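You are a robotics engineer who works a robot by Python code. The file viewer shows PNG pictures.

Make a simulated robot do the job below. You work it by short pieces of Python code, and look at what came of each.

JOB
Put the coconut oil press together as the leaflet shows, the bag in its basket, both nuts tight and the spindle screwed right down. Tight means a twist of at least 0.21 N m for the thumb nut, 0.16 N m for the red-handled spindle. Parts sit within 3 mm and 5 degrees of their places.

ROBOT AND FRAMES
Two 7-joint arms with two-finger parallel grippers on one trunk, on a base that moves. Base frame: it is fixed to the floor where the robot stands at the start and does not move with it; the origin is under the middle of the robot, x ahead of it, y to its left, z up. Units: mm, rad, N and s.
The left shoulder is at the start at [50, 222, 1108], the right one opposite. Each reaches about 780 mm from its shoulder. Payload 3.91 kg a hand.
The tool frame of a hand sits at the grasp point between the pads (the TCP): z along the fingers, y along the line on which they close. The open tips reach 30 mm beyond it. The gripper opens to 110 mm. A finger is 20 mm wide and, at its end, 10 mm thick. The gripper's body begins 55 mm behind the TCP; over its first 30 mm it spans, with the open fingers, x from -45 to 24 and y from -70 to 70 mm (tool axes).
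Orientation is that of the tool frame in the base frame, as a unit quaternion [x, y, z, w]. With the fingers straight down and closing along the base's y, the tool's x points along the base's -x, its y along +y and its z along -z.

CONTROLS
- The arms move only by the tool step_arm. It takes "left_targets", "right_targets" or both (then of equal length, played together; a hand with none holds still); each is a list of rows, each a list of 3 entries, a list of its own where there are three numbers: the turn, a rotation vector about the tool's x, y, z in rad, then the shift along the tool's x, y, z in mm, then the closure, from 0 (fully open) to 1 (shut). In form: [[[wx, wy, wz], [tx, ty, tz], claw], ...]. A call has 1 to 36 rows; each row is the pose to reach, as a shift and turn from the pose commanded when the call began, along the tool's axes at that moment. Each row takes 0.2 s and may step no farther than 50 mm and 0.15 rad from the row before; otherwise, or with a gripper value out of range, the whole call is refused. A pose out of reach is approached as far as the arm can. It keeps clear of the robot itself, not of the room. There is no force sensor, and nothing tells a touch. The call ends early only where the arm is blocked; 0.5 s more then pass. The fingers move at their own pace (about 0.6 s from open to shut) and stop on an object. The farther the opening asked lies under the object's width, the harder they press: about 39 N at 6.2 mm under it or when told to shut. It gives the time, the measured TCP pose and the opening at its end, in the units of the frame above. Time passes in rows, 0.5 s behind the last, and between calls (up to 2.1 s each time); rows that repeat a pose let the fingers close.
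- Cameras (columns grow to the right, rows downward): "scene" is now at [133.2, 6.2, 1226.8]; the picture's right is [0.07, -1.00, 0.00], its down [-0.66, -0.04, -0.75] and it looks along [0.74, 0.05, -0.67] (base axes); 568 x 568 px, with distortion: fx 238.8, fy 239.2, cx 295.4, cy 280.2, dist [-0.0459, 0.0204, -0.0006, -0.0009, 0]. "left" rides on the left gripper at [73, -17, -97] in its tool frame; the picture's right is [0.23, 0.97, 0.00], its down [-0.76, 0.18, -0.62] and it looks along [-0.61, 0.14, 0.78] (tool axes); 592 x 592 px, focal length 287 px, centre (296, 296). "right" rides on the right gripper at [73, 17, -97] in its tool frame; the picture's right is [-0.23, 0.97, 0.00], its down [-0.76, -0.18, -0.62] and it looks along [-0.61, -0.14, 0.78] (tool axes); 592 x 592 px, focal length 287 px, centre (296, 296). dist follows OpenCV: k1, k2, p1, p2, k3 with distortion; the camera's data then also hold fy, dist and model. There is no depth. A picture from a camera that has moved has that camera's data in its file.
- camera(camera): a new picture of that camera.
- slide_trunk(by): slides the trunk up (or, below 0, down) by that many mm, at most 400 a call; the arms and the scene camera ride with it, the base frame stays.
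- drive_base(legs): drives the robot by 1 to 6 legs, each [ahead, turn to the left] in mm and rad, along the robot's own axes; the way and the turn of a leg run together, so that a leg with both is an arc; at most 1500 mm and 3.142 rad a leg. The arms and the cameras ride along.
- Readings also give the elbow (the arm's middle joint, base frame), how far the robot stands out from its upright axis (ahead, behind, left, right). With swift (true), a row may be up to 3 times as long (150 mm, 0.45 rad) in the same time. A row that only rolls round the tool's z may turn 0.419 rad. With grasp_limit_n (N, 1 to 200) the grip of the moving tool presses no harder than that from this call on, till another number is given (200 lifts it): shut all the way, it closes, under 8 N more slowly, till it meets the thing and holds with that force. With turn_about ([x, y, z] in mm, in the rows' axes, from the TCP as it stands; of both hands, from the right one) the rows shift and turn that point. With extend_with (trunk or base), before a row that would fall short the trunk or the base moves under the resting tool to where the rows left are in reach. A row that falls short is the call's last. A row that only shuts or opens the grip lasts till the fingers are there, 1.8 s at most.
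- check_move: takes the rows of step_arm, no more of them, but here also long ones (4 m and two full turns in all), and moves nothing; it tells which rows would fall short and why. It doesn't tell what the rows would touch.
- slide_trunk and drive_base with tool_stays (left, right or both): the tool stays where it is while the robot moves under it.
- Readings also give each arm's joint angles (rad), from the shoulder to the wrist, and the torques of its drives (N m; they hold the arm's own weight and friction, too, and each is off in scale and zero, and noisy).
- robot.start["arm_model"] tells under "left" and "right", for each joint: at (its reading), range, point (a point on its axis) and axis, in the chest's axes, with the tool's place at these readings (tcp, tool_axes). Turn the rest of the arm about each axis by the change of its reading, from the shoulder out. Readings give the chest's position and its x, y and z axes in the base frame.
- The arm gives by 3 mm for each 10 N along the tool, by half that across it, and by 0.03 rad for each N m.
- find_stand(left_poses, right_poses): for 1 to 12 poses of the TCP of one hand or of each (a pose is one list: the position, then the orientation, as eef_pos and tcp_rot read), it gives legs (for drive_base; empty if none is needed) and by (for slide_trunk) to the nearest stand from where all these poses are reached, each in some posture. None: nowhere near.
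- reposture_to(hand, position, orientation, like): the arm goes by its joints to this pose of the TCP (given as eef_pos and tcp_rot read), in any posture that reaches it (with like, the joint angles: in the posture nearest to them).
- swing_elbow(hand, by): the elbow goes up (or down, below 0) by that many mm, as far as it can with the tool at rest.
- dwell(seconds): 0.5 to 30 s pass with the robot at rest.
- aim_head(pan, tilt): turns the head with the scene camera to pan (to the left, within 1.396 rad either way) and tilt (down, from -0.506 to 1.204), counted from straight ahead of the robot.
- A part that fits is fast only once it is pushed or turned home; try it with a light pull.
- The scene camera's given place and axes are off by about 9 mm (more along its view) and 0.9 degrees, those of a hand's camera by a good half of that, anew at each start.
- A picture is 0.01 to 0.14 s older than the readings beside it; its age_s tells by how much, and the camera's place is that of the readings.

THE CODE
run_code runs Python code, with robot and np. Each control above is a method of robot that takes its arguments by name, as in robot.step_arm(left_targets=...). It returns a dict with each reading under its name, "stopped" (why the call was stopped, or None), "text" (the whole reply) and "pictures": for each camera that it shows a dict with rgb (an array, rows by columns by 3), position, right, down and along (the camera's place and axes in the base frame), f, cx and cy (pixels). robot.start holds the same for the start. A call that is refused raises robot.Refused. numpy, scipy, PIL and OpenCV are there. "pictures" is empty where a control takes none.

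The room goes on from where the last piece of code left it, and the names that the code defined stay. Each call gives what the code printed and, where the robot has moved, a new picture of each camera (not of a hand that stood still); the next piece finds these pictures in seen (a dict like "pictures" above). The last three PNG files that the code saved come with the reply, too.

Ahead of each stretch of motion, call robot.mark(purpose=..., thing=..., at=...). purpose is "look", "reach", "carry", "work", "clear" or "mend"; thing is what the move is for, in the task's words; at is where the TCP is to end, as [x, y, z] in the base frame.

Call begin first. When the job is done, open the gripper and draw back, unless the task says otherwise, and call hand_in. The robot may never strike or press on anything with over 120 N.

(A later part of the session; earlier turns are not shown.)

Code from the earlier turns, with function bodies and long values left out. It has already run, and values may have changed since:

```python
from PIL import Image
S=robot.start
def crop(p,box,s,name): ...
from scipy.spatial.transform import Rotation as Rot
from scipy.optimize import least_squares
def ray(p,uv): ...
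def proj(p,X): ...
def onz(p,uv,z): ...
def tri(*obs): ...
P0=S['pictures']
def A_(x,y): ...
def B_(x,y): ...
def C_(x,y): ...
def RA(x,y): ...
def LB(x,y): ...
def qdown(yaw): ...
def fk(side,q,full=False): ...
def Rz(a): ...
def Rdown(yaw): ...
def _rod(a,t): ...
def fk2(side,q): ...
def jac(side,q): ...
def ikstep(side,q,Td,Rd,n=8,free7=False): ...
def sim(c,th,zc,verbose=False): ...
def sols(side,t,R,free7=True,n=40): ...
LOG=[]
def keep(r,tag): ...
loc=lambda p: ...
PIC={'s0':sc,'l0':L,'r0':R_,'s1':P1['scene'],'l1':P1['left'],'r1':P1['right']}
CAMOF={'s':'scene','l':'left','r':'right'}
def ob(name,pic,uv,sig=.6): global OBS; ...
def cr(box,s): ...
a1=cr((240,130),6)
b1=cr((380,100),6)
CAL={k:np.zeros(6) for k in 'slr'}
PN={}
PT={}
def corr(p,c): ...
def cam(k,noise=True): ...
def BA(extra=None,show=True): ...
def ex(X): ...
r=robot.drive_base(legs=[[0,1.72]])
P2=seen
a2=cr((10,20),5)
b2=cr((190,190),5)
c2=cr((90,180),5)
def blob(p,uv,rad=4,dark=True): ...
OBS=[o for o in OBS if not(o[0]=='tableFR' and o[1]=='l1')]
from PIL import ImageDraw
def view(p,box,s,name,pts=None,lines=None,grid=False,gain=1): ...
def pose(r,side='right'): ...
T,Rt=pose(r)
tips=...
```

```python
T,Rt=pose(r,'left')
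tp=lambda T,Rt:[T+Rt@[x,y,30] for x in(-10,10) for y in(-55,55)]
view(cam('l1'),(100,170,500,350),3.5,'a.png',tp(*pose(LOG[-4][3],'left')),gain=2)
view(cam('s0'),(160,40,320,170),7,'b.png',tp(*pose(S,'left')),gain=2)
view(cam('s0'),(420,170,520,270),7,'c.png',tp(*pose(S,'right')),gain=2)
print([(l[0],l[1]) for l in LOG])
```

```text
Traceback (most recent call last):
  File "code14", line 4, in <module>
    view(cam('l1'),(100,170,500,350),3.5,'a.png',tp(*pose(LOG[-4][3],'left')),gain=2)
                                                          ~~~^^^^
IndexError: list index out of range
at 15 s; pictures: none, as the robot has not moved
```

```python
print([(l[0],l[1]) for l in LOG], seen['right'].keys())
# camera-in-tool from the start
CT={}
for s in('left','right'):
    T,Rt=pose(S,s);p=P0[s];M=np.c_[p['right'],p['down'],p['along']]
    print(Rt.T@(p['position']-T),(Rt.T@M).T.round(4).tolist())
def camtool(sgn):
    pos=np.array([73,17*sgn,-97.]);al=np.array([-.6080,-.1418*sgn,.7812]);al/=np.linalg.norm(al)
    ri=np.cross([0,0,1.],al);ri=-ri/np.linalg.norm(ri);dn=np.cross(al,ri);return pos,np.c_[ri,dn,al]
print(camtool(1))
T,Rt=pose(r,'left')
view(cam('l2'),(100,170,500,350),3.5,'a.png',tp(*pose(r,'left')),gain=2)
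view(cam('s0'),(160,40,320,170),7,'b.png',tp(*pose(S,'left')),gain=2)
view(cam('s0'),(420,170,520,270),7,'c.png',tp(*pose(S,'right')),gain=2)
for s in('left','right'):
    T,Rt=pose(r,s);p=P2[s];M=np.c_[p['right'],p['down'],p['along']]
    print(Rt.T@(p['position']-T),(Rt.T@M).T.round(4).tolist())
print(r['right_tcp_rot'],r['right_eef_pos'])
```

```text
[('start', 'scene'), ('start', 'right'), ('start', 'left')] dict_keys(['position', 'right', 'down', 'along', 'f', 'cx', 'cy', 'age_s', 'rgb'])
[ 75.27 -16.2  -98.18] [[0.2234, 0.9747, 0.0028], [-0.7617, 0.1764, -0.6235], [-0.6082, 0.1372, 0.7818]]
[ 73.    14.5  -97.65] [[-0.2276, 0.9738, -0.0004], [-0.7598, -0.1778, -0.6255], [-0.6091, -0.1421, 0.7803]]
(array([ 73.,  17., -97.]), array([[-0.23, -0.76, -0.61],
       [ 0.97, -0.18, -0.14],
       [-0.  , -0.62,  0.78]]))
[ 74.61 -17.43 -97.  ] [[0.2288, 0.9735, 0.0003], [-0.7608, 0.179, -0.6238], [-0.6073, 0.1425, 0.7816]]
[ 74.6   17.15 -97.7 ] [[-0.2285, 0.9735, -0.0007], [-0.7612, -0.1791, -0.6232], [-0.6069, -0.1419, 0.7821]]
[-0.449, 0.894, 0.0, 0.0] [406.2, 50.9, 1221.6]
at 15 s; pictures: a.png, b.png, c.png
```

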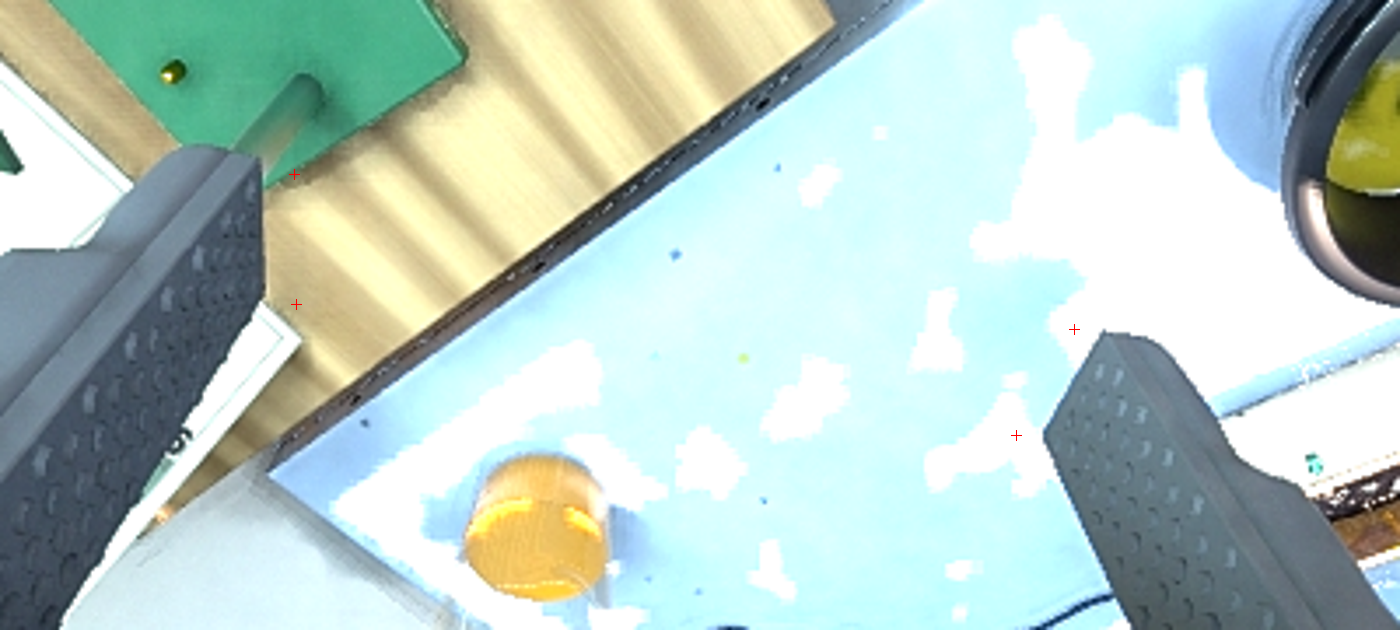

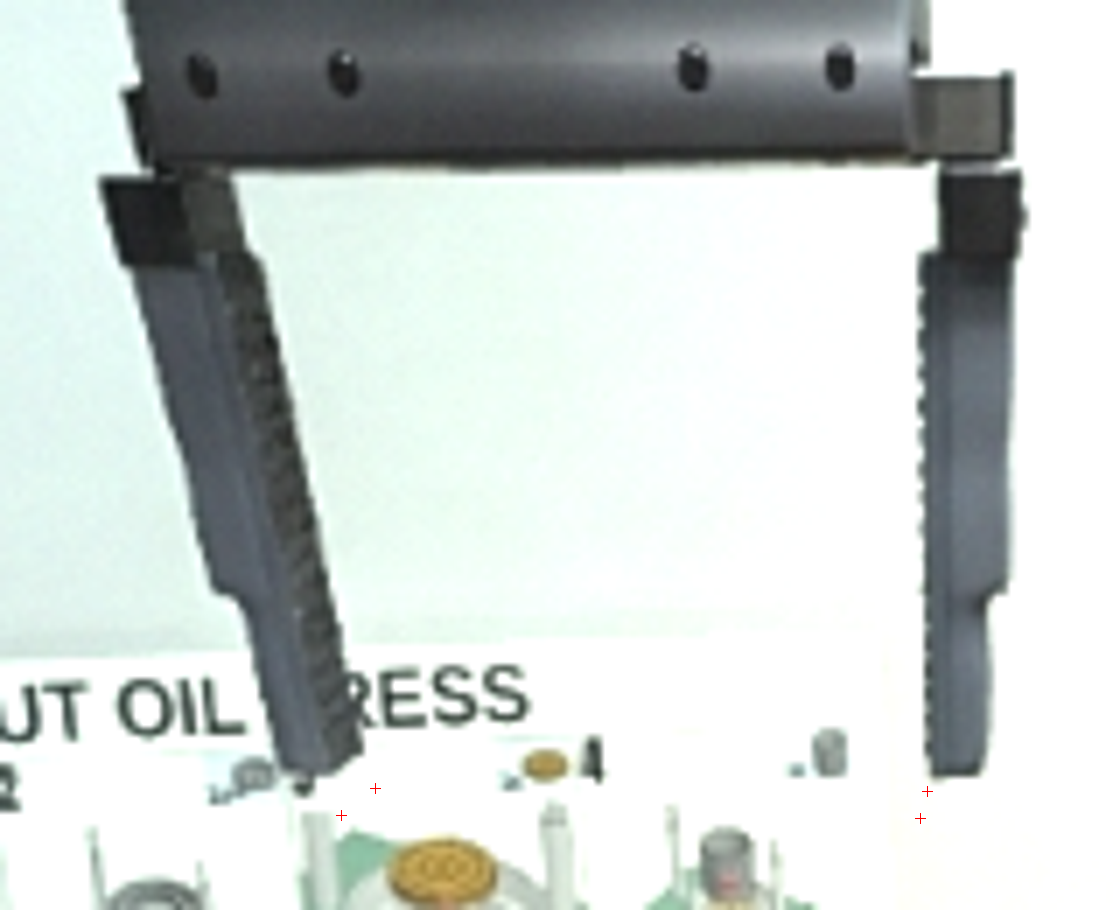

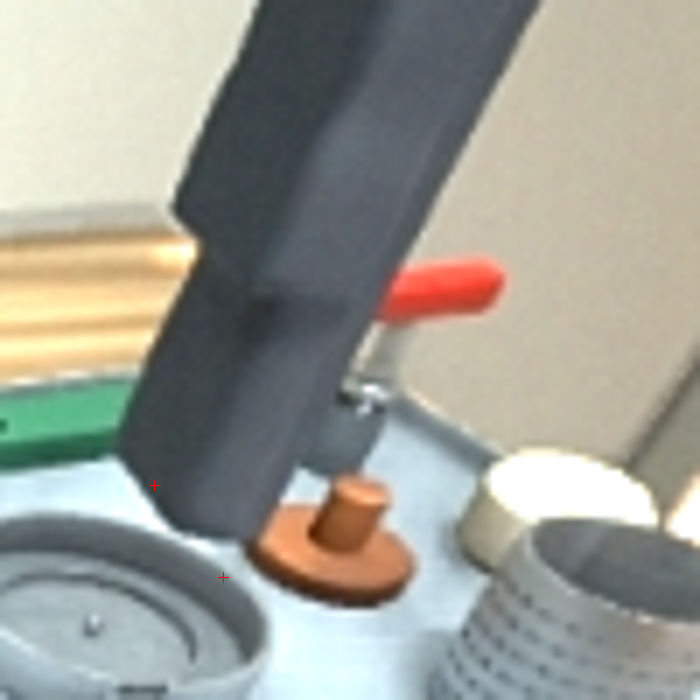

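```python
RD={'s0':S,'l0':S,'r0':S,'s2':r,'l2':r,'r2':r}
fa=cr((100,170),3.5);fb=cr((160,40),7);fc=cr((60,0),4)
HAND=[('r',(1,-1),fa(220,317)),('r',(-1,-1),fa(287,422)),('r',(1,1),fa(1062,142)),('r',(-1,1),fa(1060,272)),
      ('l',(1,-1),fa(261,157)),('l',(-1,-1),fa(265,290)),('l',(1,1),fa(1105,333)),('l',(-1,1),fa(1044,436))]
SCN=[('s0','left',(1,1),fb(325,775)),('s0','left',(-1,1),fb(363,752)),('s0','left',(1,-1),fb(931,775)),
     ('s2','right',(-1,-1),fc(811,893)),('s2','right',(1,-1),fc(853,908)),('s2','right',(1,1),fc(441,1081))]
def nomcam(sgn):
    pos,M=camtool(sgn);return dict(position=pos,right=M[:,0],down=M[:,1],along=M[:,2],f=286.8,cx=296.,cy=296.)
NOM={'r':nomcam(1),'l':nomcam(-1)}
def handcam(k,T,Rt):
    n=NOM[k];return dict(n,position=T+Rt@n['position'],right=Rt@n['right'],down=Rt@n['down'],along=Rt@n['along'])
def fuse(p,k,rd):
    # average the camera's own reading with the one from the TCP reading
    T,Rt=pose(rd,CAMOF[k]);h=handcam(k,T,Rt);q=dict(p)
    q['position']=.35*p['position']+.65*h['position']
    for a in('right','down','along'):q[a]=.5*p[a]+.5*h[a]
    return corr(q,np.zeros(6))
for k in('l0','r0','l2','r2'):PIC[k]=fuse(PIC[k],k[0],RD[k])
TIP=np.array([10,55,30.])
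def BA(extra=None,show=True,only=None):
    global TIP
    names=sorted({o[0] for o in OBS});pics=sorted({o[1] for o in OBS})
    names=[n for n in names if sum(o[0]==n for o in OBS)>1]
    ob_=[o for o in OBS if o[0] in names]
    X0=[PT[n] if n in PT else tri(*[(cam(o[1]),o[2]) for o in ob_ if o[0]==n])[0] for n in names]
    x0=np.r_[np.concatenate([CAL[k] for k in 'slr']),np.concatenate([PN.get(k,np.zeros(6)) for k in pics]),np.ravel(X0),TIP]
    sg={'s':np.r_[5,5,9,[.01]*3],'l':np.r_[3,3,5,[.006]*3],'r':np.r_[3,3,5,[.006]*3]};sn=np.r_[[.7]*3,[.0015]*3]
    idx={k:[(names.index(o[0]),o[2],o[3]) for o in ob_ if o[1]==k] for k in pics}
    def un(x):
        return {k:x[6*i:6*i+6] for i,k in enumerate('slr')},{k:x[18+6*i:24+6*i] for i,k in enumerate(pics)},x[18+6*len(pics):-3].reshape(-1,3),x[-3:]
    def res(x):
        C,N,X,tp=un(x);r=[C[k]/sg[k] for k in 'slr']+[N[k]/sn for k in pics]+[(tp-[10,55,30])/[1,1.5,4]]
        for k in pics:
            if not idx[k]:continue
            p=corr(PIC[k],C[k[0]]+N[k]);r.append(((proj(p,X[[i[0] for i in idx[k]]])-[i[1] for i in idx[k]])/np.array([i[2] for i in idx[k]])[:,None]).ravel())
        nc={k:corr(NOM[k],C[k]) for k in 'lr'}
        for k,s,uv in HAND:r.append((proj(nc[k],tp*[*s,1])[0]-uv)/.6)
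        for k,side,s,uv in SCN:
            T,Rt=pose(RD[k],side);r.append((proj(corr(PIC[k],C['s']+N[k]),T+Rt@(tp*[*s,1]))[0]-uv)/1.)
        if extra:r.append(np.array(extra(dict(zip(names,X))),float))
        return np.concatenate(r)
    s=least_squares(res,x0,x_scale='jac',loss='soft_l1',f_scale=2);C,N,X,TIP=un(s.x)
    CAL.update(C);PN.update(N);PT.update(dict(zip(names,X)))
    if show:
        for k in 'slr':print(k,CAL[k][:3],CAL[k][3:]*57.3)
        print('tip',TIP,'cost',s.cost,[np.round(proj(corr(NOM[k],CAL[k]),TIP*[*s_,1])[0]-uv,1).tolist() for k,s_,uv in HAND])
        for n in names:
            if only is None or n in only:print(n,PT[n],{o[1]:round(float(np.linalg.norm(proj(cam(o[1]),PT[n])[0]-o[2])),1) for o in ob_ if o[0]==n})
BA(ex)
```

```text
s [ -2.75  -4.57 -10.02] [0.13 0.01 0.42]
l [-1.51 -1.    7.21] [0.12 0.28 0.58]
r [5.97 0.21 7.19] [-0.25  0.51 -0.13]
tip [ 9.43 56.58 27.66] cost 46.26934206746803 [[0.4, -0.0], [-0.5, 0.1], [-0.1, -0.3], [0.1, 0.3], [-0.2, 0.8], [0.0, 0.4], [-0.2, -0.9], [0.2, -0.5]]
bagtop [ 703.91 -511.69  894.59] {'s0': 1.3, 'l1': 0.3, 's1': 1.0}
baskettop [ 597.17 -450.62  933.7 ] {'s0': 0.4, 'r0': 0.1, 'l1': 0.6, 's1': 0.9}
bhC [ 768.9  -313.37  883.77] {'s0': 0.4, 'l0': 0.1, 'l1': 0.2}
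bhL [ 745.96 -238.85  883.79] {'s0': 0.2, 'l0': 0.3, 'l1': 0.2}
cBL [560.89 384.69 879.65] {'s0': 0.7, 'l0': 0.3, 'r2': 0.2, 's2': 0.2}
cBR [581.81 177.42 879.62] {'s0': 0.4, 'l0': 0.1, 'r2': 0.3, 's2': 0.3}
cFL [424.54 369.31 879.72] {'s0': 0.8, 'l0': 0.4, 'l2': 0.4, 's2': 0.3}
cFR [445.23 162.27 879.62] {'s0': 0.7, 'l0': 0.2, 'l2': 0.9, 'r2': 1.0, 's2': 1.3}
disc [ 643.44 -167.47  875.44] {'s0': 0.2, 'l0': 0.1, 'r0': 0.1, 'l1': 0.1, 'r2': 0.2}
dishpin [ 637.23 -311.51  875.27] {'s0': 0.4, 'r0': 0.5, 'l1': 0.1, 'r1': 1.0}
footR [ 516.47 -605.59    0.32] {'s0': 2.5, 'r0': 1.1, 's1': 0.8, 'r1': 1.1}
handleR [ 775.39 -490.3   949.95] {'s0': 0.4, 'l1': 0.3}
leafBL [589.89 465.32 867.27] {'s0': 0.2, 'l0': 0.4, 'r2': 0.3, 's2': 0.3}
leafBR [663.78  51.85 867.48] {'s0': 0.1, 'l0': 0.2, 'r2': 0.3, 's2': 0.1}
leafTL [ 735.36  489.17 1128.09] {'s0': 0.0, 's2': 0.1}
nut1 [679.11 -90.54 881.88] {'s0': 0.5, 'r0': 0.1, 'l1': 0.1, 'r2': 0.2}
nut2 [ 726.06 -134.24  881.89] {'s0': 0.2, 'l1': 0.1, 'r2': 0.2}
pinBL [540.23 318.81 893.81] {'s0': 0.3, 'l0': 0.6, 'l2': 0.2, 'r2': 0.2, 's2': 0.3}
pinBR [548.87 234.5  894.  ] {'l2': 0.0, 's0': 0.1}
pinFL [443.71 282.58 893.03] {'s0': 0.3, 'l0': 0.4, 'l2': 0.1, 'r2': 0.3, 's2': 0.5}
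pinFR [447.08 251.31 892.65] {'s0': 0.2, 'l0': 0.2, 'l2': 0.3, 'r2': 0.5, 's2': 0.2}
plungtop [ 692.65 -423.49  900.54] {'s0': 0.6, 'r0': 0.3, 'l1': 0.3}
shL [494.49 350.76 986.82] {'s0': 0.3, 'l0': 0.3, 'r2': 0.5, 's2': 0.6}
shR [510.69 195.3  986.77] {'s0': 0.9, 'l0': 0.2, 'l2': 0.4, 'r2': 0.2, 's2': 0.8}
studL [ 494.52  350.67 1017.29] {'s0': 0.4, 'l0': 0.3, 'r2': 0.3, 's2': 0.1}
studR [ 510.79  195.42 1017.35] {'s0': 0.3, 'l0': 0.8, 'l2': 0.2, 'r2': 0.2, 's2': 0.7}
tableFR [ 498.05 -607.32  875.58] {'s1': 0.4, 'r1': 1.0}
trayBL [720.73 -43.66 879.61] {'s0': 0.6, 'l0': 1.0, 'r0': 0.4, 'l1': 0.6}
trayFR [ 553.89 -580.98  878.13] {'s1': 0.4, 'l1': 1.5, 'r1': 0.7}
at 15 s; pictures: none, as the robot has not moved
```

```python
def circ(c,r,z=None,n=60):
    a=np.linspace(0,2*np.pi,n,endpoint=False);return np.c_[c[0]+r*np.cos(a),c[1]+r*np.sin(a),np.full(n,c[2] if z is None else z)]
l1=cam('l1')
d=PT['dishpin']
sp=[onz(l1,a1(*uv),876) for uv in[(602,100),(680,68),(645,252),(720,222)]];print(np.array(sp))
m=(sp[0]+sp[1])/2-d;print('spout dir',np.arctan2(m[1],m[0]),np.linalg.norm(m[:2]))
def fitc(p,uvs,z):
    X=np.array([onz(p,uv,z)[:2] for uv in uvs]);A=np.c_[2*X,np.ones(len(X))];s=np.linalg.lstsq(A,(X**2).sum(1),rcond=None)[0];r=np.sqrt(s[2]+s[:2]@s[:2]);return s[:2],round(r,2),np.linalg.norm(X-s[:2],axis=1)-r
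for z in(885,890,895):print(z,fitc(l1,[a1(*u) for u in[(532,445),(715,626),(951,385),(780,212),(580,570),(880,545)]],z))
print('ring',fitc(l1,[a1(*u) for u in[(597,410),(715,540),(862,390),(745,270)]],874))
print('basket',fitc(l1,[a1(*u) for u in[(85,648),(215,763),(340,650),(212,533)]],933.7))
print('plunger',fitc(l1,[a1(*u) for u in[(373,750),(468,838),(564,750),(468,668)]],876))
print('bag',fitc(l1,[a1(*u) for u in[(162,922),(250,997),(337,922),(250,856)]],891))
print('disc',fitc(l1,[b1(*u) for u in[(314,350),(400,438),(565,265),(470,186)]],875))
print('nut',fitc(l1,[b1(*u) for u in[(737,295),(785,346),(880,250),(835,211)]],881))
print('beam',[onz(l1,b1(*u),884) for u in[(293,716),(360,785)]],[onz(l1,a1(*u),884) for u in[(640,945),(698,995),(707,942)]])
print('handle',[onz(l1,a1(*u),950) for u in[(415,1180),(572,1050)]],onz(l1,a1(475,965),868))
view(cam('r0'),(200,290,310,390),9,'a.png',None,[circ(d,55,867),circ(d,55,889),circ(d,37,874)])
# ---------- motion helpers
CMD={s:[pose(r,s)[0],Rdown(0.9295)] for s in('left','right')};CLAW={'left':0.,'right':0.}
def yawof(R):return np.arctan2(-R[1,0],-R[0,0])
YAW={'left':.9295,'right':.9295}
def blend(pts,rad):
    pts=[np.array(p,float) for p in pts];out=[pts[0]]
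    for i in range(1,len(pts)-1):
        a,b,c=pts[i-1:i+2];la,lc=np.linalg.norm(a-b),np.linalg.norm(c-b)
        rr=rad[i-1] if isinstance(rad,(list,tuple)) else rad
        p0=b+(a-b)*min(rr/la,.5 if i>1 else 1);p1=b+(c-b)*min(rr/lc,.5 if i<len(pts)-2 else 1)
        for t in np.linspace(0,1,12):out.append((1-t)**2*p0+2*t*(1-t)*b+t*t*p1)
    out.append(pts[-1]);return np.array(out)
def prof(n,ramp=2):
    w=np.array([min(1,(i+1)/(ramp+1),(n-i)/(ramp+1)) for i in range(n)]);return np.cumsum(w)/w.sum()
def plan(way,yaw=None,gap=None,v=42,w=.14,rad=60,side='right',yr=(0,1),gr=(0,1),tilt=None):
    T0,R0=CMD[side];y0=YAW[side];y1=y0 if yaw is None else yaw
    P=blend([T0]+list(way),rad);s=np.r_[0,np.cumsum(np.linalg.norm(np.diff(P,axis=0),axis=1))]
    c0=CLAW[side];c1=c0 if gap is None else 1-gap/110
    t0=Rot.from_matrix(R0@Rdown(y0).T).as_rotvec();t1=t0 if tilt is None else np.array(tilt,float)
    for n in range(1,200):
        u=prof(n);fy=np.clip((u-yr[0])/(yr[1]-yr[0]),0,1);du=np.diff(np.r_[0,u]).max();dy=np.diff(np.r_[0,fy]).max()
        if du*s[-1]<=v and dy*np.hypot(abs(y1-y0),np.linalg.norm(t1-t0))<=w:break
    fg=np.clip((u-gr[0])/(gr[1]-gr[0]),0,1)
    return [(np.array([np.interp(ui*s[-1],s,P[:,j]) for j in range(3)]),Rot.from_rotvec(t0+(t1-t0)*f).as_matrix()@Rdown(y0+(y1-y0)*f),c0+(c1-c0)*g,y0+(y1-y0)*f) for ui,f,g in zip(u,fy,fg)]
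def rows(path,side='right'):
    T0,R0=CMD[side];out=[];prev=np.zeros(3)
    for T,R,c,y in path:
        rv=Rot.from_matrix(R0.T@R).as_rotvec();a=np.linalg.norm(rv)
        if a>1e-6:
            alt=rv*(1-2*np.pi/a)
            if np.linalg.norm(alt-prev)<np.linalg.norm(rv-prev):rv=alt
        prev=rv;out.append([[float(x) for x in rv],[float(x) for x in R0.T@(T-T0)],float(np.clip(c,0,1))])
    return out
LAST={}
def run(path,side='right',quiet=False,**kw):
    for i in range(0,len(path),36):
        pp=path[i:i+36];r=robot.step_arm(**{side+'_targets':rows(pp,side)},**kw);LAST['r']=r
        CMD[side]=[pp[-1][0].copy(),pp[-1][1].copy()];CLAW[side]=pp[-1][2];YAW[side]=pp[-1][3]
        T,R=pose(r,side)
        if r['stopped']:
            print('STOPPED',r['text']);CMD[side]=[T,R];YAW[side]+=(yawof(R)-YAW[side]+np.pi)%(2*np.pi)-np.pi;return r
    if not quiet:print('t',r['time_s'],'tcp',T,'err',T-CMD[side][0],'roterr(mrad)',1000*Rot.from_matrix(R@CMD[side][1].T).as_rotvec(),'gap',r[side+'_finger_gap'],'\n  q',np.array(r[side+'_joint angles']),'tau',np.array(r[side+'_joint torques']),'chest',r['chest position'])
    return r
def chk(path,side='right'):
    print(len(path),robot.check_move(**{side+'_targets':rows(path[:36] if len(path)<=36 else path[::-1][::int(np.ceil(len(path)/36))][::-1],side)})['text'])
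chk(plan([(560,-130,1180),(692,-311,1010),(692,-311,900)],yaw=-1.57,gap=30,yr=(0,.8)))
```

```text
[[ 548.06 -307.62  876.  ]
 [ 551.56 -288.51  876.  ]
 [ 585.61 -313.57  876.  ]
 [ 588.94 -294.23  876.  ]]
spout dir 2.9890026849193836 88.44751156707844
885 (array([ 637.93, -311.82]), np.float64(55.49), array([-0.2 ,  0.91,  0.3 ,  0.15, -0.28, -0.9 ]))
890 (array([ 635.69, -311.91]), np.float64(54.88), array([-0.19,  0.9 ,  0.3 ,  0.14, -0.27, -0.89]))
895 (array([ 633.46, -311.99]), np.float64(54.27), array([-0.19,  0.89,  0.29,  0.14, -0.27, -0.88]))
ring (array([ 635.89, -311.66]), np.float64(36.41), array([-0.51,  0.47, -0.52,  0.55]))
basket (array([ 598.64, -452.19]), np.float64(32.93), array([ 0.08, -0.08,  0.08, -0.09]))
plunger (array([ 692.45, -423.26]), np.float64(29.94), array([-0.33,  0.31, -0.33,  0.35]))
bag (array([ 703.47, -510.58]), np.float64(28.19), array([ 0.05, -0.04,  0.05, -0.05]))
disc (array([ 643.08, -167.95]), np.float64(29.05), array([ 0.51, -0.48,  0.5 , -0.55]))
nut (array([678.68, -91.34]), np.float64(15.37), array([ 0.51, -0.49,  0.58, -0.64]))
beam [array([ 723.34, -228.84,  884.  ]), array([ 754.51, -218.  ,  884.  ])] [array([ 781.05, -407.41,  884.  ]), array([ 810.69, -399.65,  884.  ]), array([ 791.59, -387.99,  884.  ])]
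handle [array([ 778.  , -494.79,  950.  ]), array([ 755.75, -428.48,  950.  ])] [ 771.07 -462.73  868.  ]
25 right hand would fall short: row 8, 9, 10, 11, 12, 13, 14, 15, 16, 17, 18, 19, 20, 21, 22, 23, 24, 25 (row 8: joint 1, 6 at its end (1 is at the shoulder); short by 15.0 mm and 0.07 rad; another posture of the arm reaches the last pose; with extend_with the robot looks for a place from which the rows are in reach)
at 15 s; pictures: scene, a.png
```

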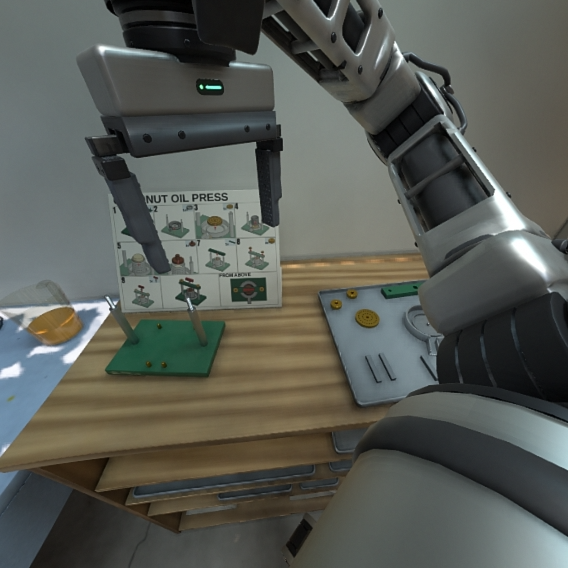

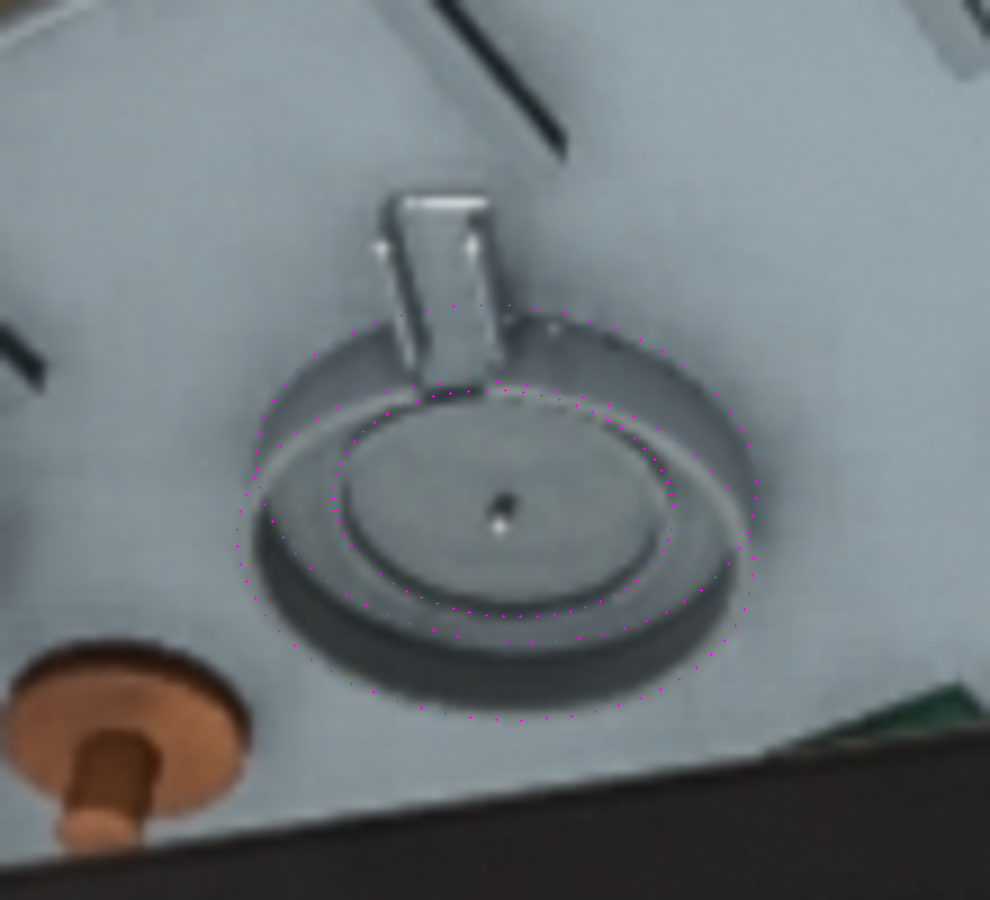

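```python
sd=2.989;g=np.array([637,-311.6])-53.3*np.array([np.cos(sd),np.sin(sd)]);yg=sd-np.pi-np.pi/2;print(g,yg)
for via in [[(560,30,1070),(680,-150,1020)],[(520,40,1060),(660,-120,1020)],[(600,0,1040)]]:
    chk(plan(via+[(*g,1000),(*g,905)],yaw=yg,gap=30,yr=(0,.8),rad=120))
```

```text
[ 689.68 -319.7 ] -1.7233889803846898
26 every row is in reach
26 every row is in reach
26 every row is in reach
at 15 s; pictures: scene
```

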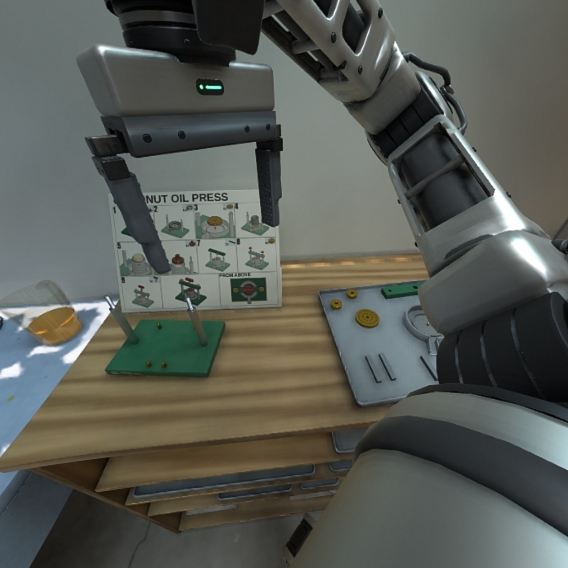

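```python
robot.mark(purpose='reach',thing='drip dish',at=[690,-320,905])
r=run(plan([(570,0,1050),(*g,1015),(*g,985)],yaw=yg,gap=24,yr=(0,.9),rad=[150,25]))
```

```text
t 20.9 tcp [ 688.8 -321.1  984.5] err [-0.88 -1.4  -0.5 ] roterr(mrad) [ 2.6  -3.04 -0.3 ] gap 24.2 
  q [ 1.65  2.12 -1.58  1.74 -1.6   1.63 -0.87] tau [-1.46 -1.85  5.13  0.11  0.11 -0.18  0.11] chest [95.9, -92.0, 1168.2]
at 21 s; pictures: scene, right
```

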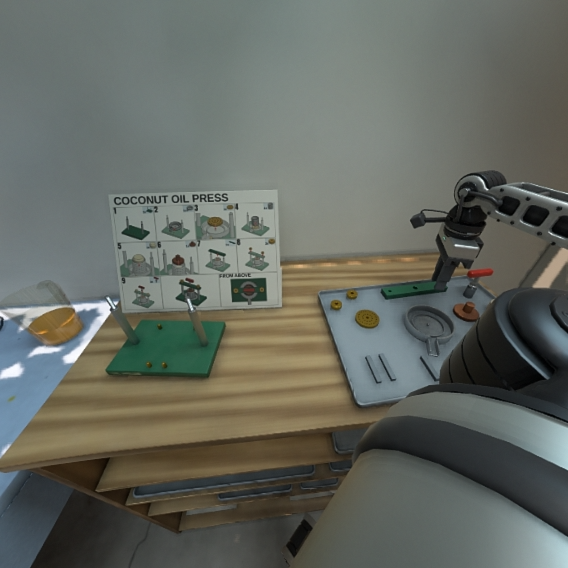

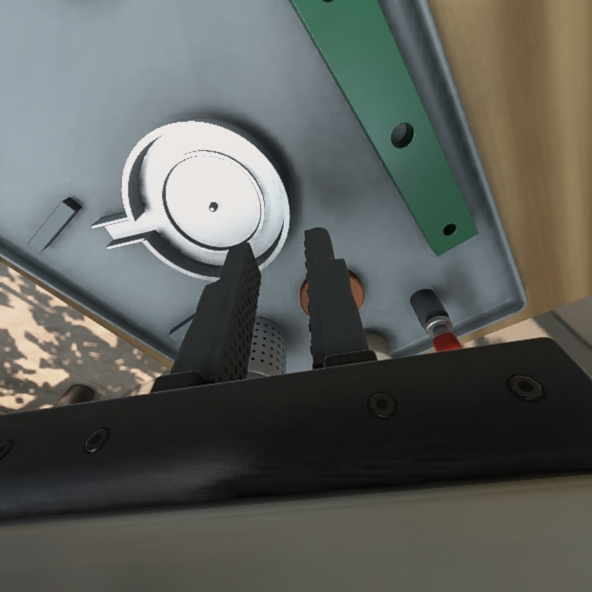

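```python
NP=[3]
def add(which='rsl',pics=None):
    i=NP[0];NP[0]+=1;pics=pics or seen;rd=LAST['r']
    for k in which:
        p=pics[CAMOF[k]];PIC[k+str(i)]=fuse(p,k,rd) if k!='s' else p;RD[k+str(i)]=rd
    print('pics',i);return i
add('rs')
r3=cam('r3');d=PT['dishpin']
view(r3,(70,100,330,300),5,'a.png',[d],[circ(d,55,867),circ(d,55,889),circ(d,36.4,874)])
view(r3,(330,90,540,360),4,'b.png',[PT['bhC'],PT['bhL']],gain=1.3)
view(cam('s3'),(310,160,540,380),5,'c.png',[PT[k] for k in('bhC','bhL','disc','nut1','nut2','dishpin','plungtop')]+tp(*pose(r)),gain=1.5)
```

```text
pics 3
at 21 s; pictures: a.png, b.png, c.png
```

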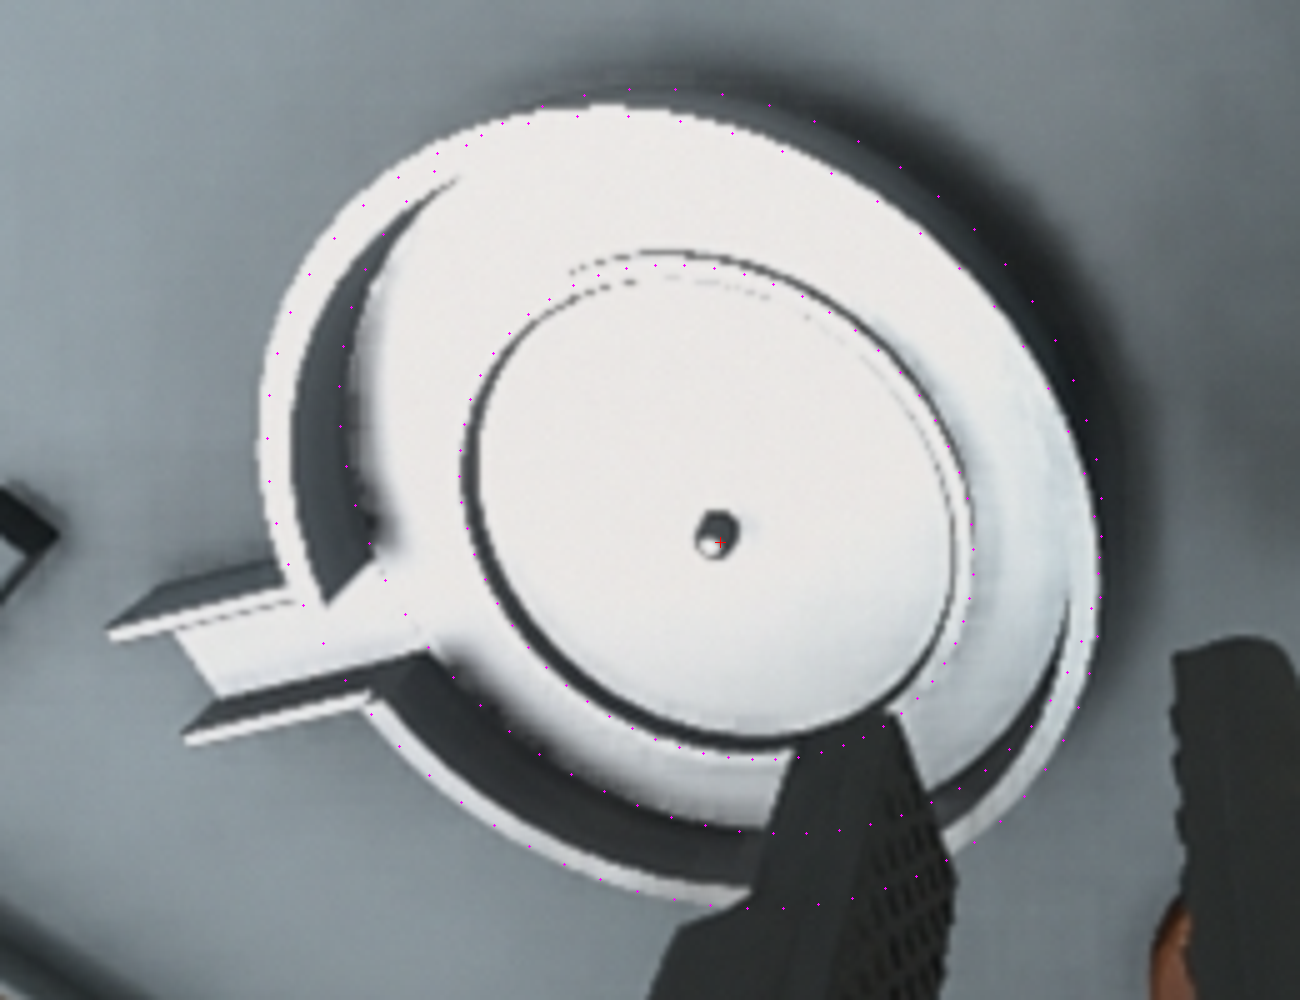

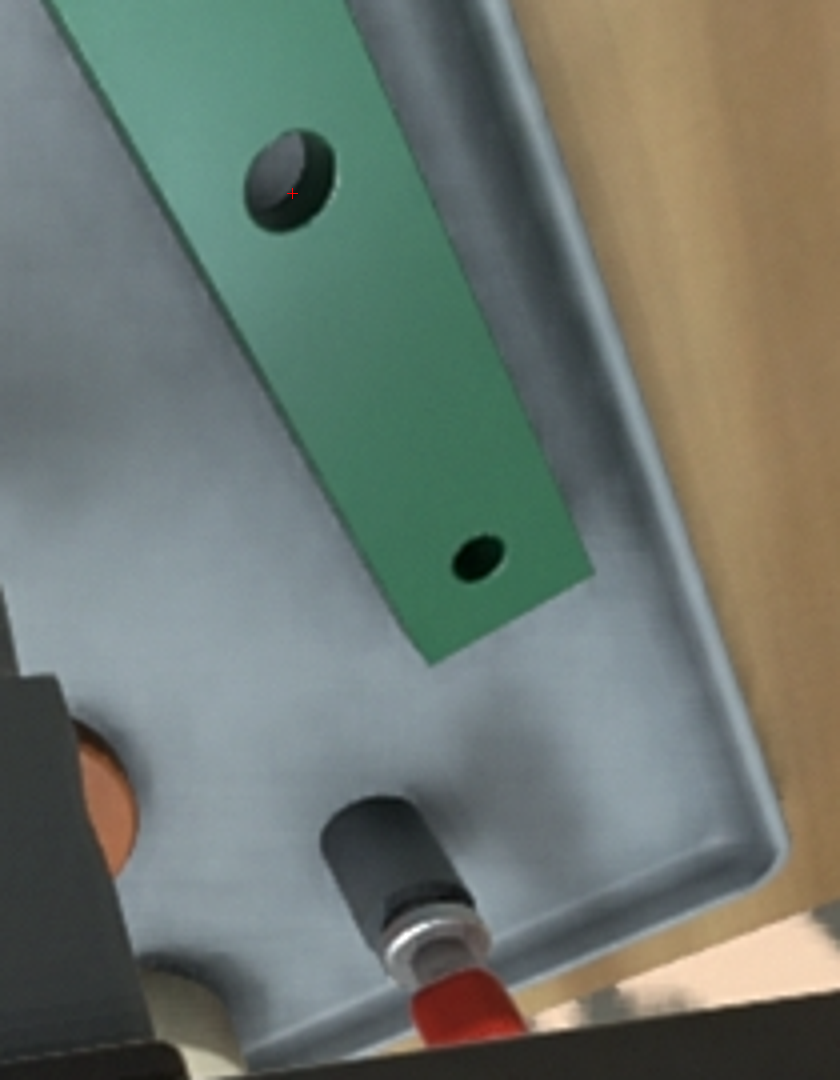

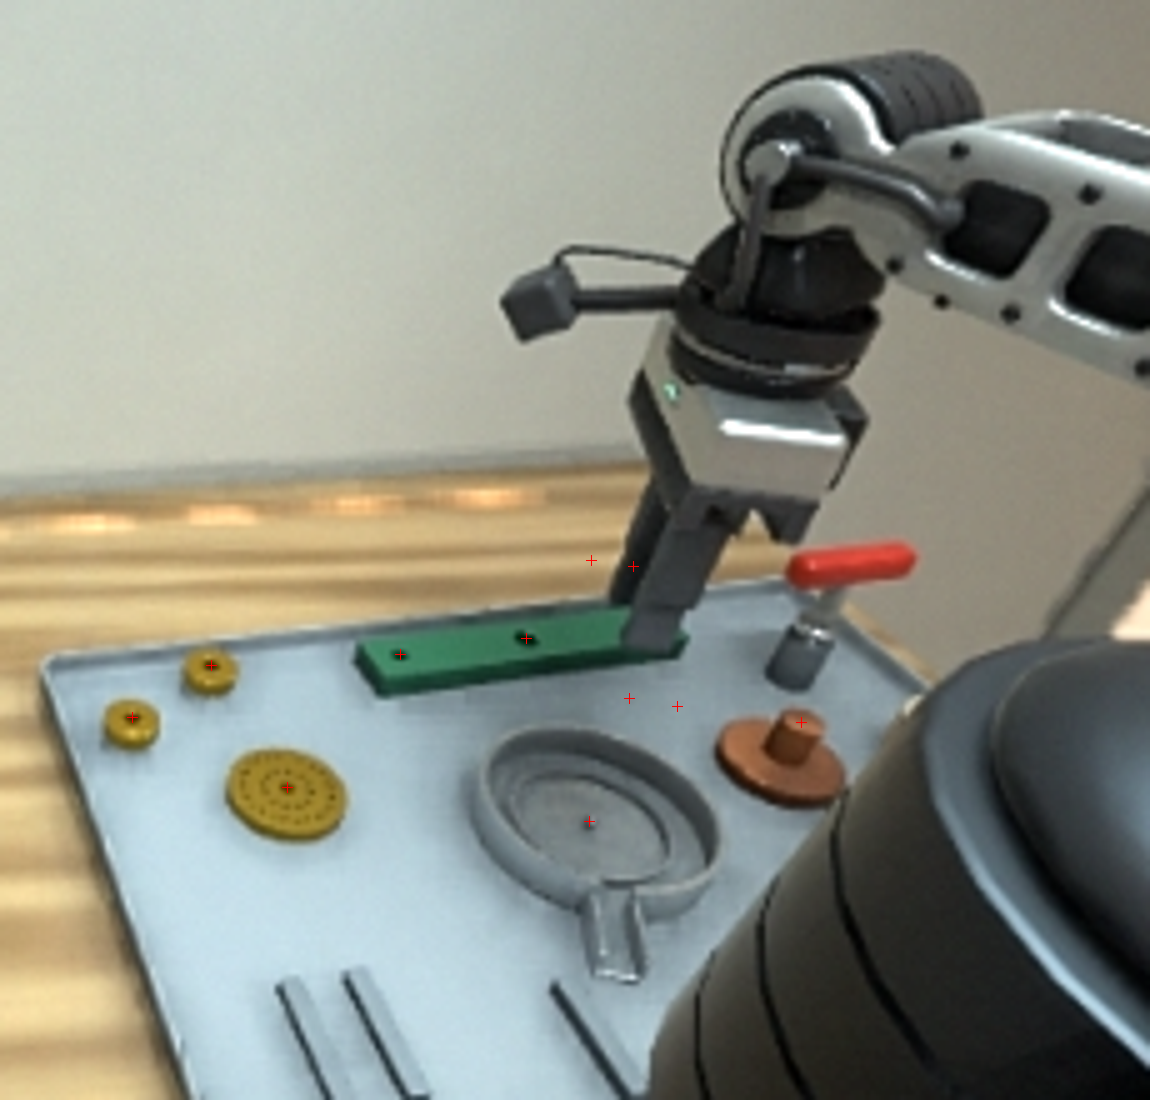

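```python
a3=cr((70,100),5);b3=cr((330,90),4);c3=cr((310,160),5)
ob('dishpin','r3',a3(716,537),.8);ob('bhC','r3',b3(291,181));ob('bhR','r3',b3(478,558));ob('bhR','l1',a1(707,942))
ob('beamRF','r3',b3(432,666));ob('beamRB','r3',b3(595,574));ob('beamRF','l1',a1(640,945),1);ob('beamRB','l1',a1(698,995),1)
for n,uv in dict(bhL=(400,654),bhC=(526,638),nut1=(132,717),nut2=(211,665),disc=(287,788),dishpin=(590,822),plungtop=(801,721)).items():ob(n,'s3',c3(*uv))
def ex(X):
    z=lambda n:X[n][2]
    return [(z('cFR')-z('cFL'))/.3,(z('cFR')-z('cBR'))/.3,(z('cFR')-z('cBL'))/.3,(z('studR')-z('studL'))/.3,(z('shR')-z('shL'))/.3,z('footR')/3,(z('nut1')-z('nut2'))/.3,(z('bhL')-z('bhC'))/.2,(z('bhR')-z('bhC'))/.2,*(X['studR']-X['shR'])[:2]/.3,*(X['studL']-X['shL'])[:2]/.3,*((X['bhL']+X['bhR'])/2-X['bhC'])[:2]/.2,
      (np.linalg.norm(X['bhL']-X['bhR'])-np.linalg.norm(X['studL']-X['studR']))/.3]
BA(ex,only=['dishpin','bhC','bhL','bhR','disc','nut1','nut2','studR','studL','cFR','leafBR'])
r3=cam('r3')
rim=[(259,440),(300,265),(420,145),(610,103),(830,160),(1000,305),(1100,570),(1060,745),(980,828),(700,908),(520,840),(400,745)]
for z in(884,887,890,893):print(z,fitc(r3,[a3(*u) for u in rim],z),fitc(cam('l1'),[a1(*u) for u in[(532,445),(715,626),(951,385),(780,212),(580,570),(880,545)]],z)[:2])
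for z in(887,890):
    e=np.array([onz(r3,a3(*u),z) for u in[(108,633),(184,742),(288,590),(366,703)]]);print(e,np.arctan2(*(e[0]+e[1]-e[2]-e[3])[[1,0]]))
```

```text
s [-2.47 -4.81 -9.76] [ 0.09 -0.06  0.4 ]
l [-1.74 -0.94  7.47] [0.16 0.36 0.55]
r [5.78 0.25 7.41] [-0.23  0.58 -0.14]
tip [ 9.41 56.47 27.63] cost 47.491243286871835 [[0.4, -0.1], [-0.6, 0.0], [-0.1, -0.3], [0.1, 0.3], [-0.2, 0.7], [0.0, 0.3], [-0.2, -0.8], [0.2, -0.4]]
bhC [ 769.1  -312.28  883.21] {'s0': 0.3, 'l0': 0.1, 'l1': 0.3, 'r3': 0.1, 's3': 0.1}
bhL [ 746.11 -237.84  883.23] {'s0': 0.2, 'l0': 0.4, 'l1': 0.1, 's3': 0.1}
bhR [ 792.08 -386.75  883.19] {'r3': 0.2, 'l1': 0.2}
cFR [444.93 162.42 879.96] {'s0': 0.7, 'l0': 0.2, 'l2': 0.9, 'r2': 1.0, 's2': 1.3}
disc [ 643.39 -166.74  875.23] {'s0': 0.2, 'l0': 0.2, 'r0': 0.2, 'l1': 0.1, 'r2': 0.2, 's3': 0.1}
dishpin [ 637.16 -310.96  875.18] {'s0': 0.5, 'r0': 0.4, 'l1': 0.1, 'r1': 0.8, 'r3': 0.2, 's3': 0.2}
leafBR [663.46  52.41 867.43] {'s0': 0.1, 'l0': 0.2, 'r2': 0.3, 's2': 0.2}
nut1 [678.79 -89.82 881.94] {'s0': 0.5, 'r0': 0.0, 'l1': 0.1, 'r2': 0.3, 's3': 0.0}
nut2 [ 725.78 -133.41  881.94] {'s0': 0.2, 'l1': 0.1, 'r2': 0.2, 's3': 0.1}
studL [ 494.07  350.65 1017.41] {'s0': 0.4, 'l0': 0.2, 'r2': 0.3, 's2': 0.1}
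studR [ 510.51  195.64 1017.45] {'s0': 0.3, 'l0': 0.7, 'l2': 0.3, 'r2': 0.1, 's2': 0.7}
884 (array([ 635.05, -312.47]), np.float64(56.83), array([-0.05,  0.02,  0.17, -0.06,  0.22, -0.01, -0.12,  0.24, -0.88,  1.21, -0.18, -0.59])) (array([ 638.36, -311.12]), np.float64(55.59))
887 (array([ 636.37, -311.64]), np.float64(55.95), array([-0.05,  0.02,  0.16, -0.05,  0.22, -0.01, -0.12,  0.24, -0.86,  1.19, -0.18, -0.58])) (array([ 637.02, -311.18]), np.float64(55.22))
890 (array([ 637.69, -310.8 ]), np.float64(55.06), array([-0.05,  0.02,  0.16, -0.05,  0.21, -0.01, -0.11,  0.23, -0.85,  1.17, -0.18, -0.57])) (array([ 635.68, -311.24]), np.float64(54.86))
893 (array([ 639.02, -309.97]), np.float64(54.18), array([-0.05,  0.02,  0.16, -0.05,  0.21, -0.01, -0.11,  0.23, -0.84,  1.15, -0.17, -0.56])) (array([ 634.34, -311.29]), np.float64(54.49))
[[ 555.09 -288.69  887.  ]
 [ 552.05 -306.14  887.  ]
 [ 583.05 -292.88  887.  ]
 [ 581.38 -310.84  887.  ]] 2.9876654448065634
[[ 557.7  -288.21  890.  ]
 [ 554.71 -305.39  890.  ]
 [ 585.22 -292.34  890.  ]
 [ 583.57 -310.01  890.  ]] 2.987665444806564
at 21 s; pictures: none, as the robot has not moved
```

```python
g=np.array([636.9,-311.2])-53.3*np.array([np.cos(sd),np.sin(sd)])+[.5,.8]
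r=run(plan([(*g,950),(*g,905.5)],gap=13,v=25,gr=(0,.4),rad=20))
add('r',robot.camera(camera='right')['pictures'])
def grip(gap,n=1,side='right',**kw):
    T,R=CMD[side];return run([(T,R,1-gap/110,YAW[side])]*n,side,**kw)
r=grip(0)
view(cam('r4'),(60,100,420,400),3.5,'a.png',None,[circ((636.9,-311.2,888.5),55.3)])
```

```text
t 22.5 tcp [ 689.8 -317.6  906.1] err [-0.28  0.9   0.6 ] roterr(mrad) [ 1.3  -1.52 -0.3 ] gap 13.1 
  q [ 1.65  2.09 -1.85  1.71 -1.64  1.37 -0.86] tau [-1.63 -1.53  5.59  0.5   0.12 -0.09  0.17] chest [95.5, -92.6, 1168.1]
pics 4
t 23.1 tcp [ 689.8 -317.7  906.2] err [-0.28  0.8   0.7 ] roterr(mrad) [-1.52 -1.3   2.52] gap 3.6 
  q [ 1.65  2.09 -1.85  1.71 -1.64  1.37 -0.86] tau [-0.96 -1.91  5.37  0.81  0.16 -0.08  0.19] chest [95.4, -92.6, 1168.1]
at 23 s; pictures: scene, right, a.png
```

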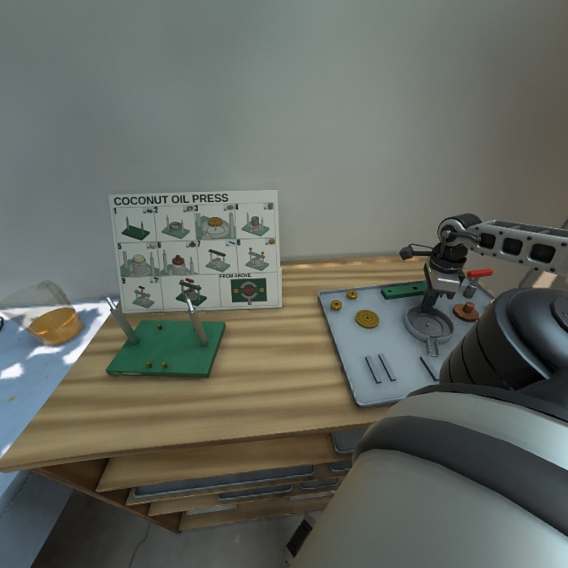

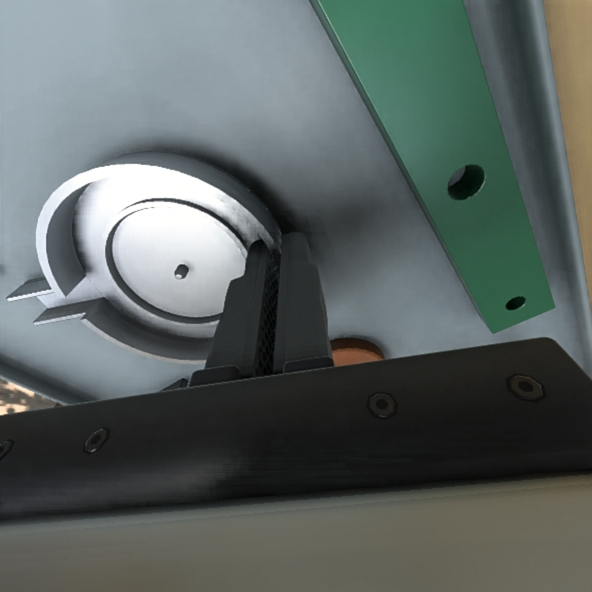

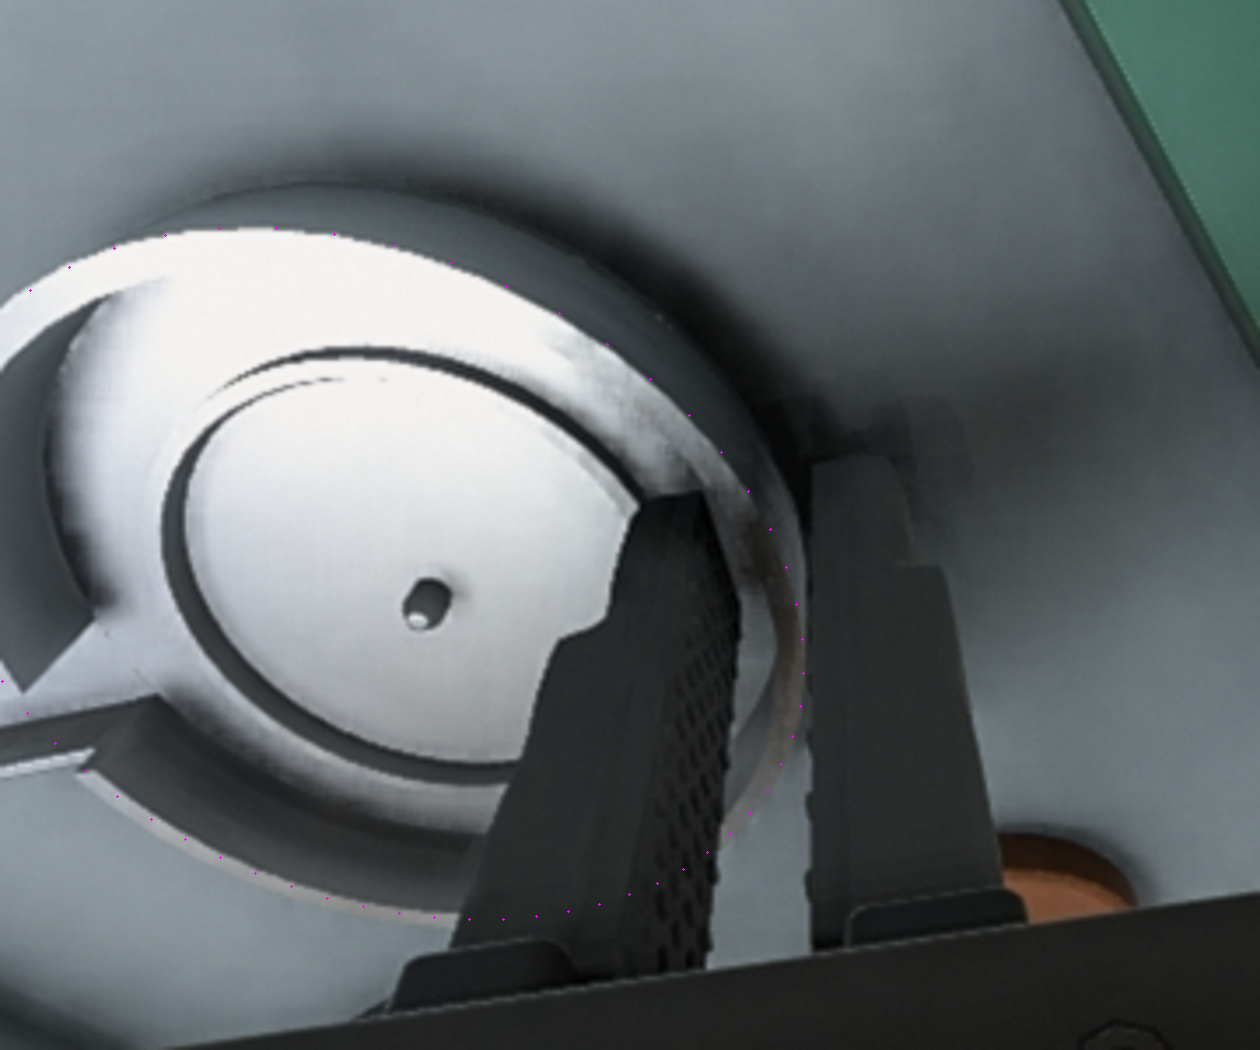

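```python
add('r')
view(cam('r4'),(410,130,580,350),5,'b.png',[PT[k] for k in('bhC','bhR','beamRF','beamRB')],gain=1.5)
view(cam('r5'),(0,140,300,370),4.5,'a.png')
Tg5,Rg5=pose(r)
pc=(PT['studL']+PT['studR'])[:2]/2;dv=PT['studL']-PT['studR'];pa=np.arctan2(dv[1],dv[0])-np.pi/2;print(pc,pa)
t=pc+53.3*np.array([np.cos(pa),np.sin(pa)])
robot.mark(purpose='carry',thing='drip dish onto the base',at=[*t,917])
path=plan([(*g,1000),(610,20,1085),(*t,1090),(*t,965)],yaw=pa-np.pi/2,rad=[70,150,45],yr=(.15,.8));chk(path)
```

```text
pics 5
[502.29 273.15] 0.10567867618772397
22 every row is in reach
at 23 s; pictures: scene, b.png, a.png
```

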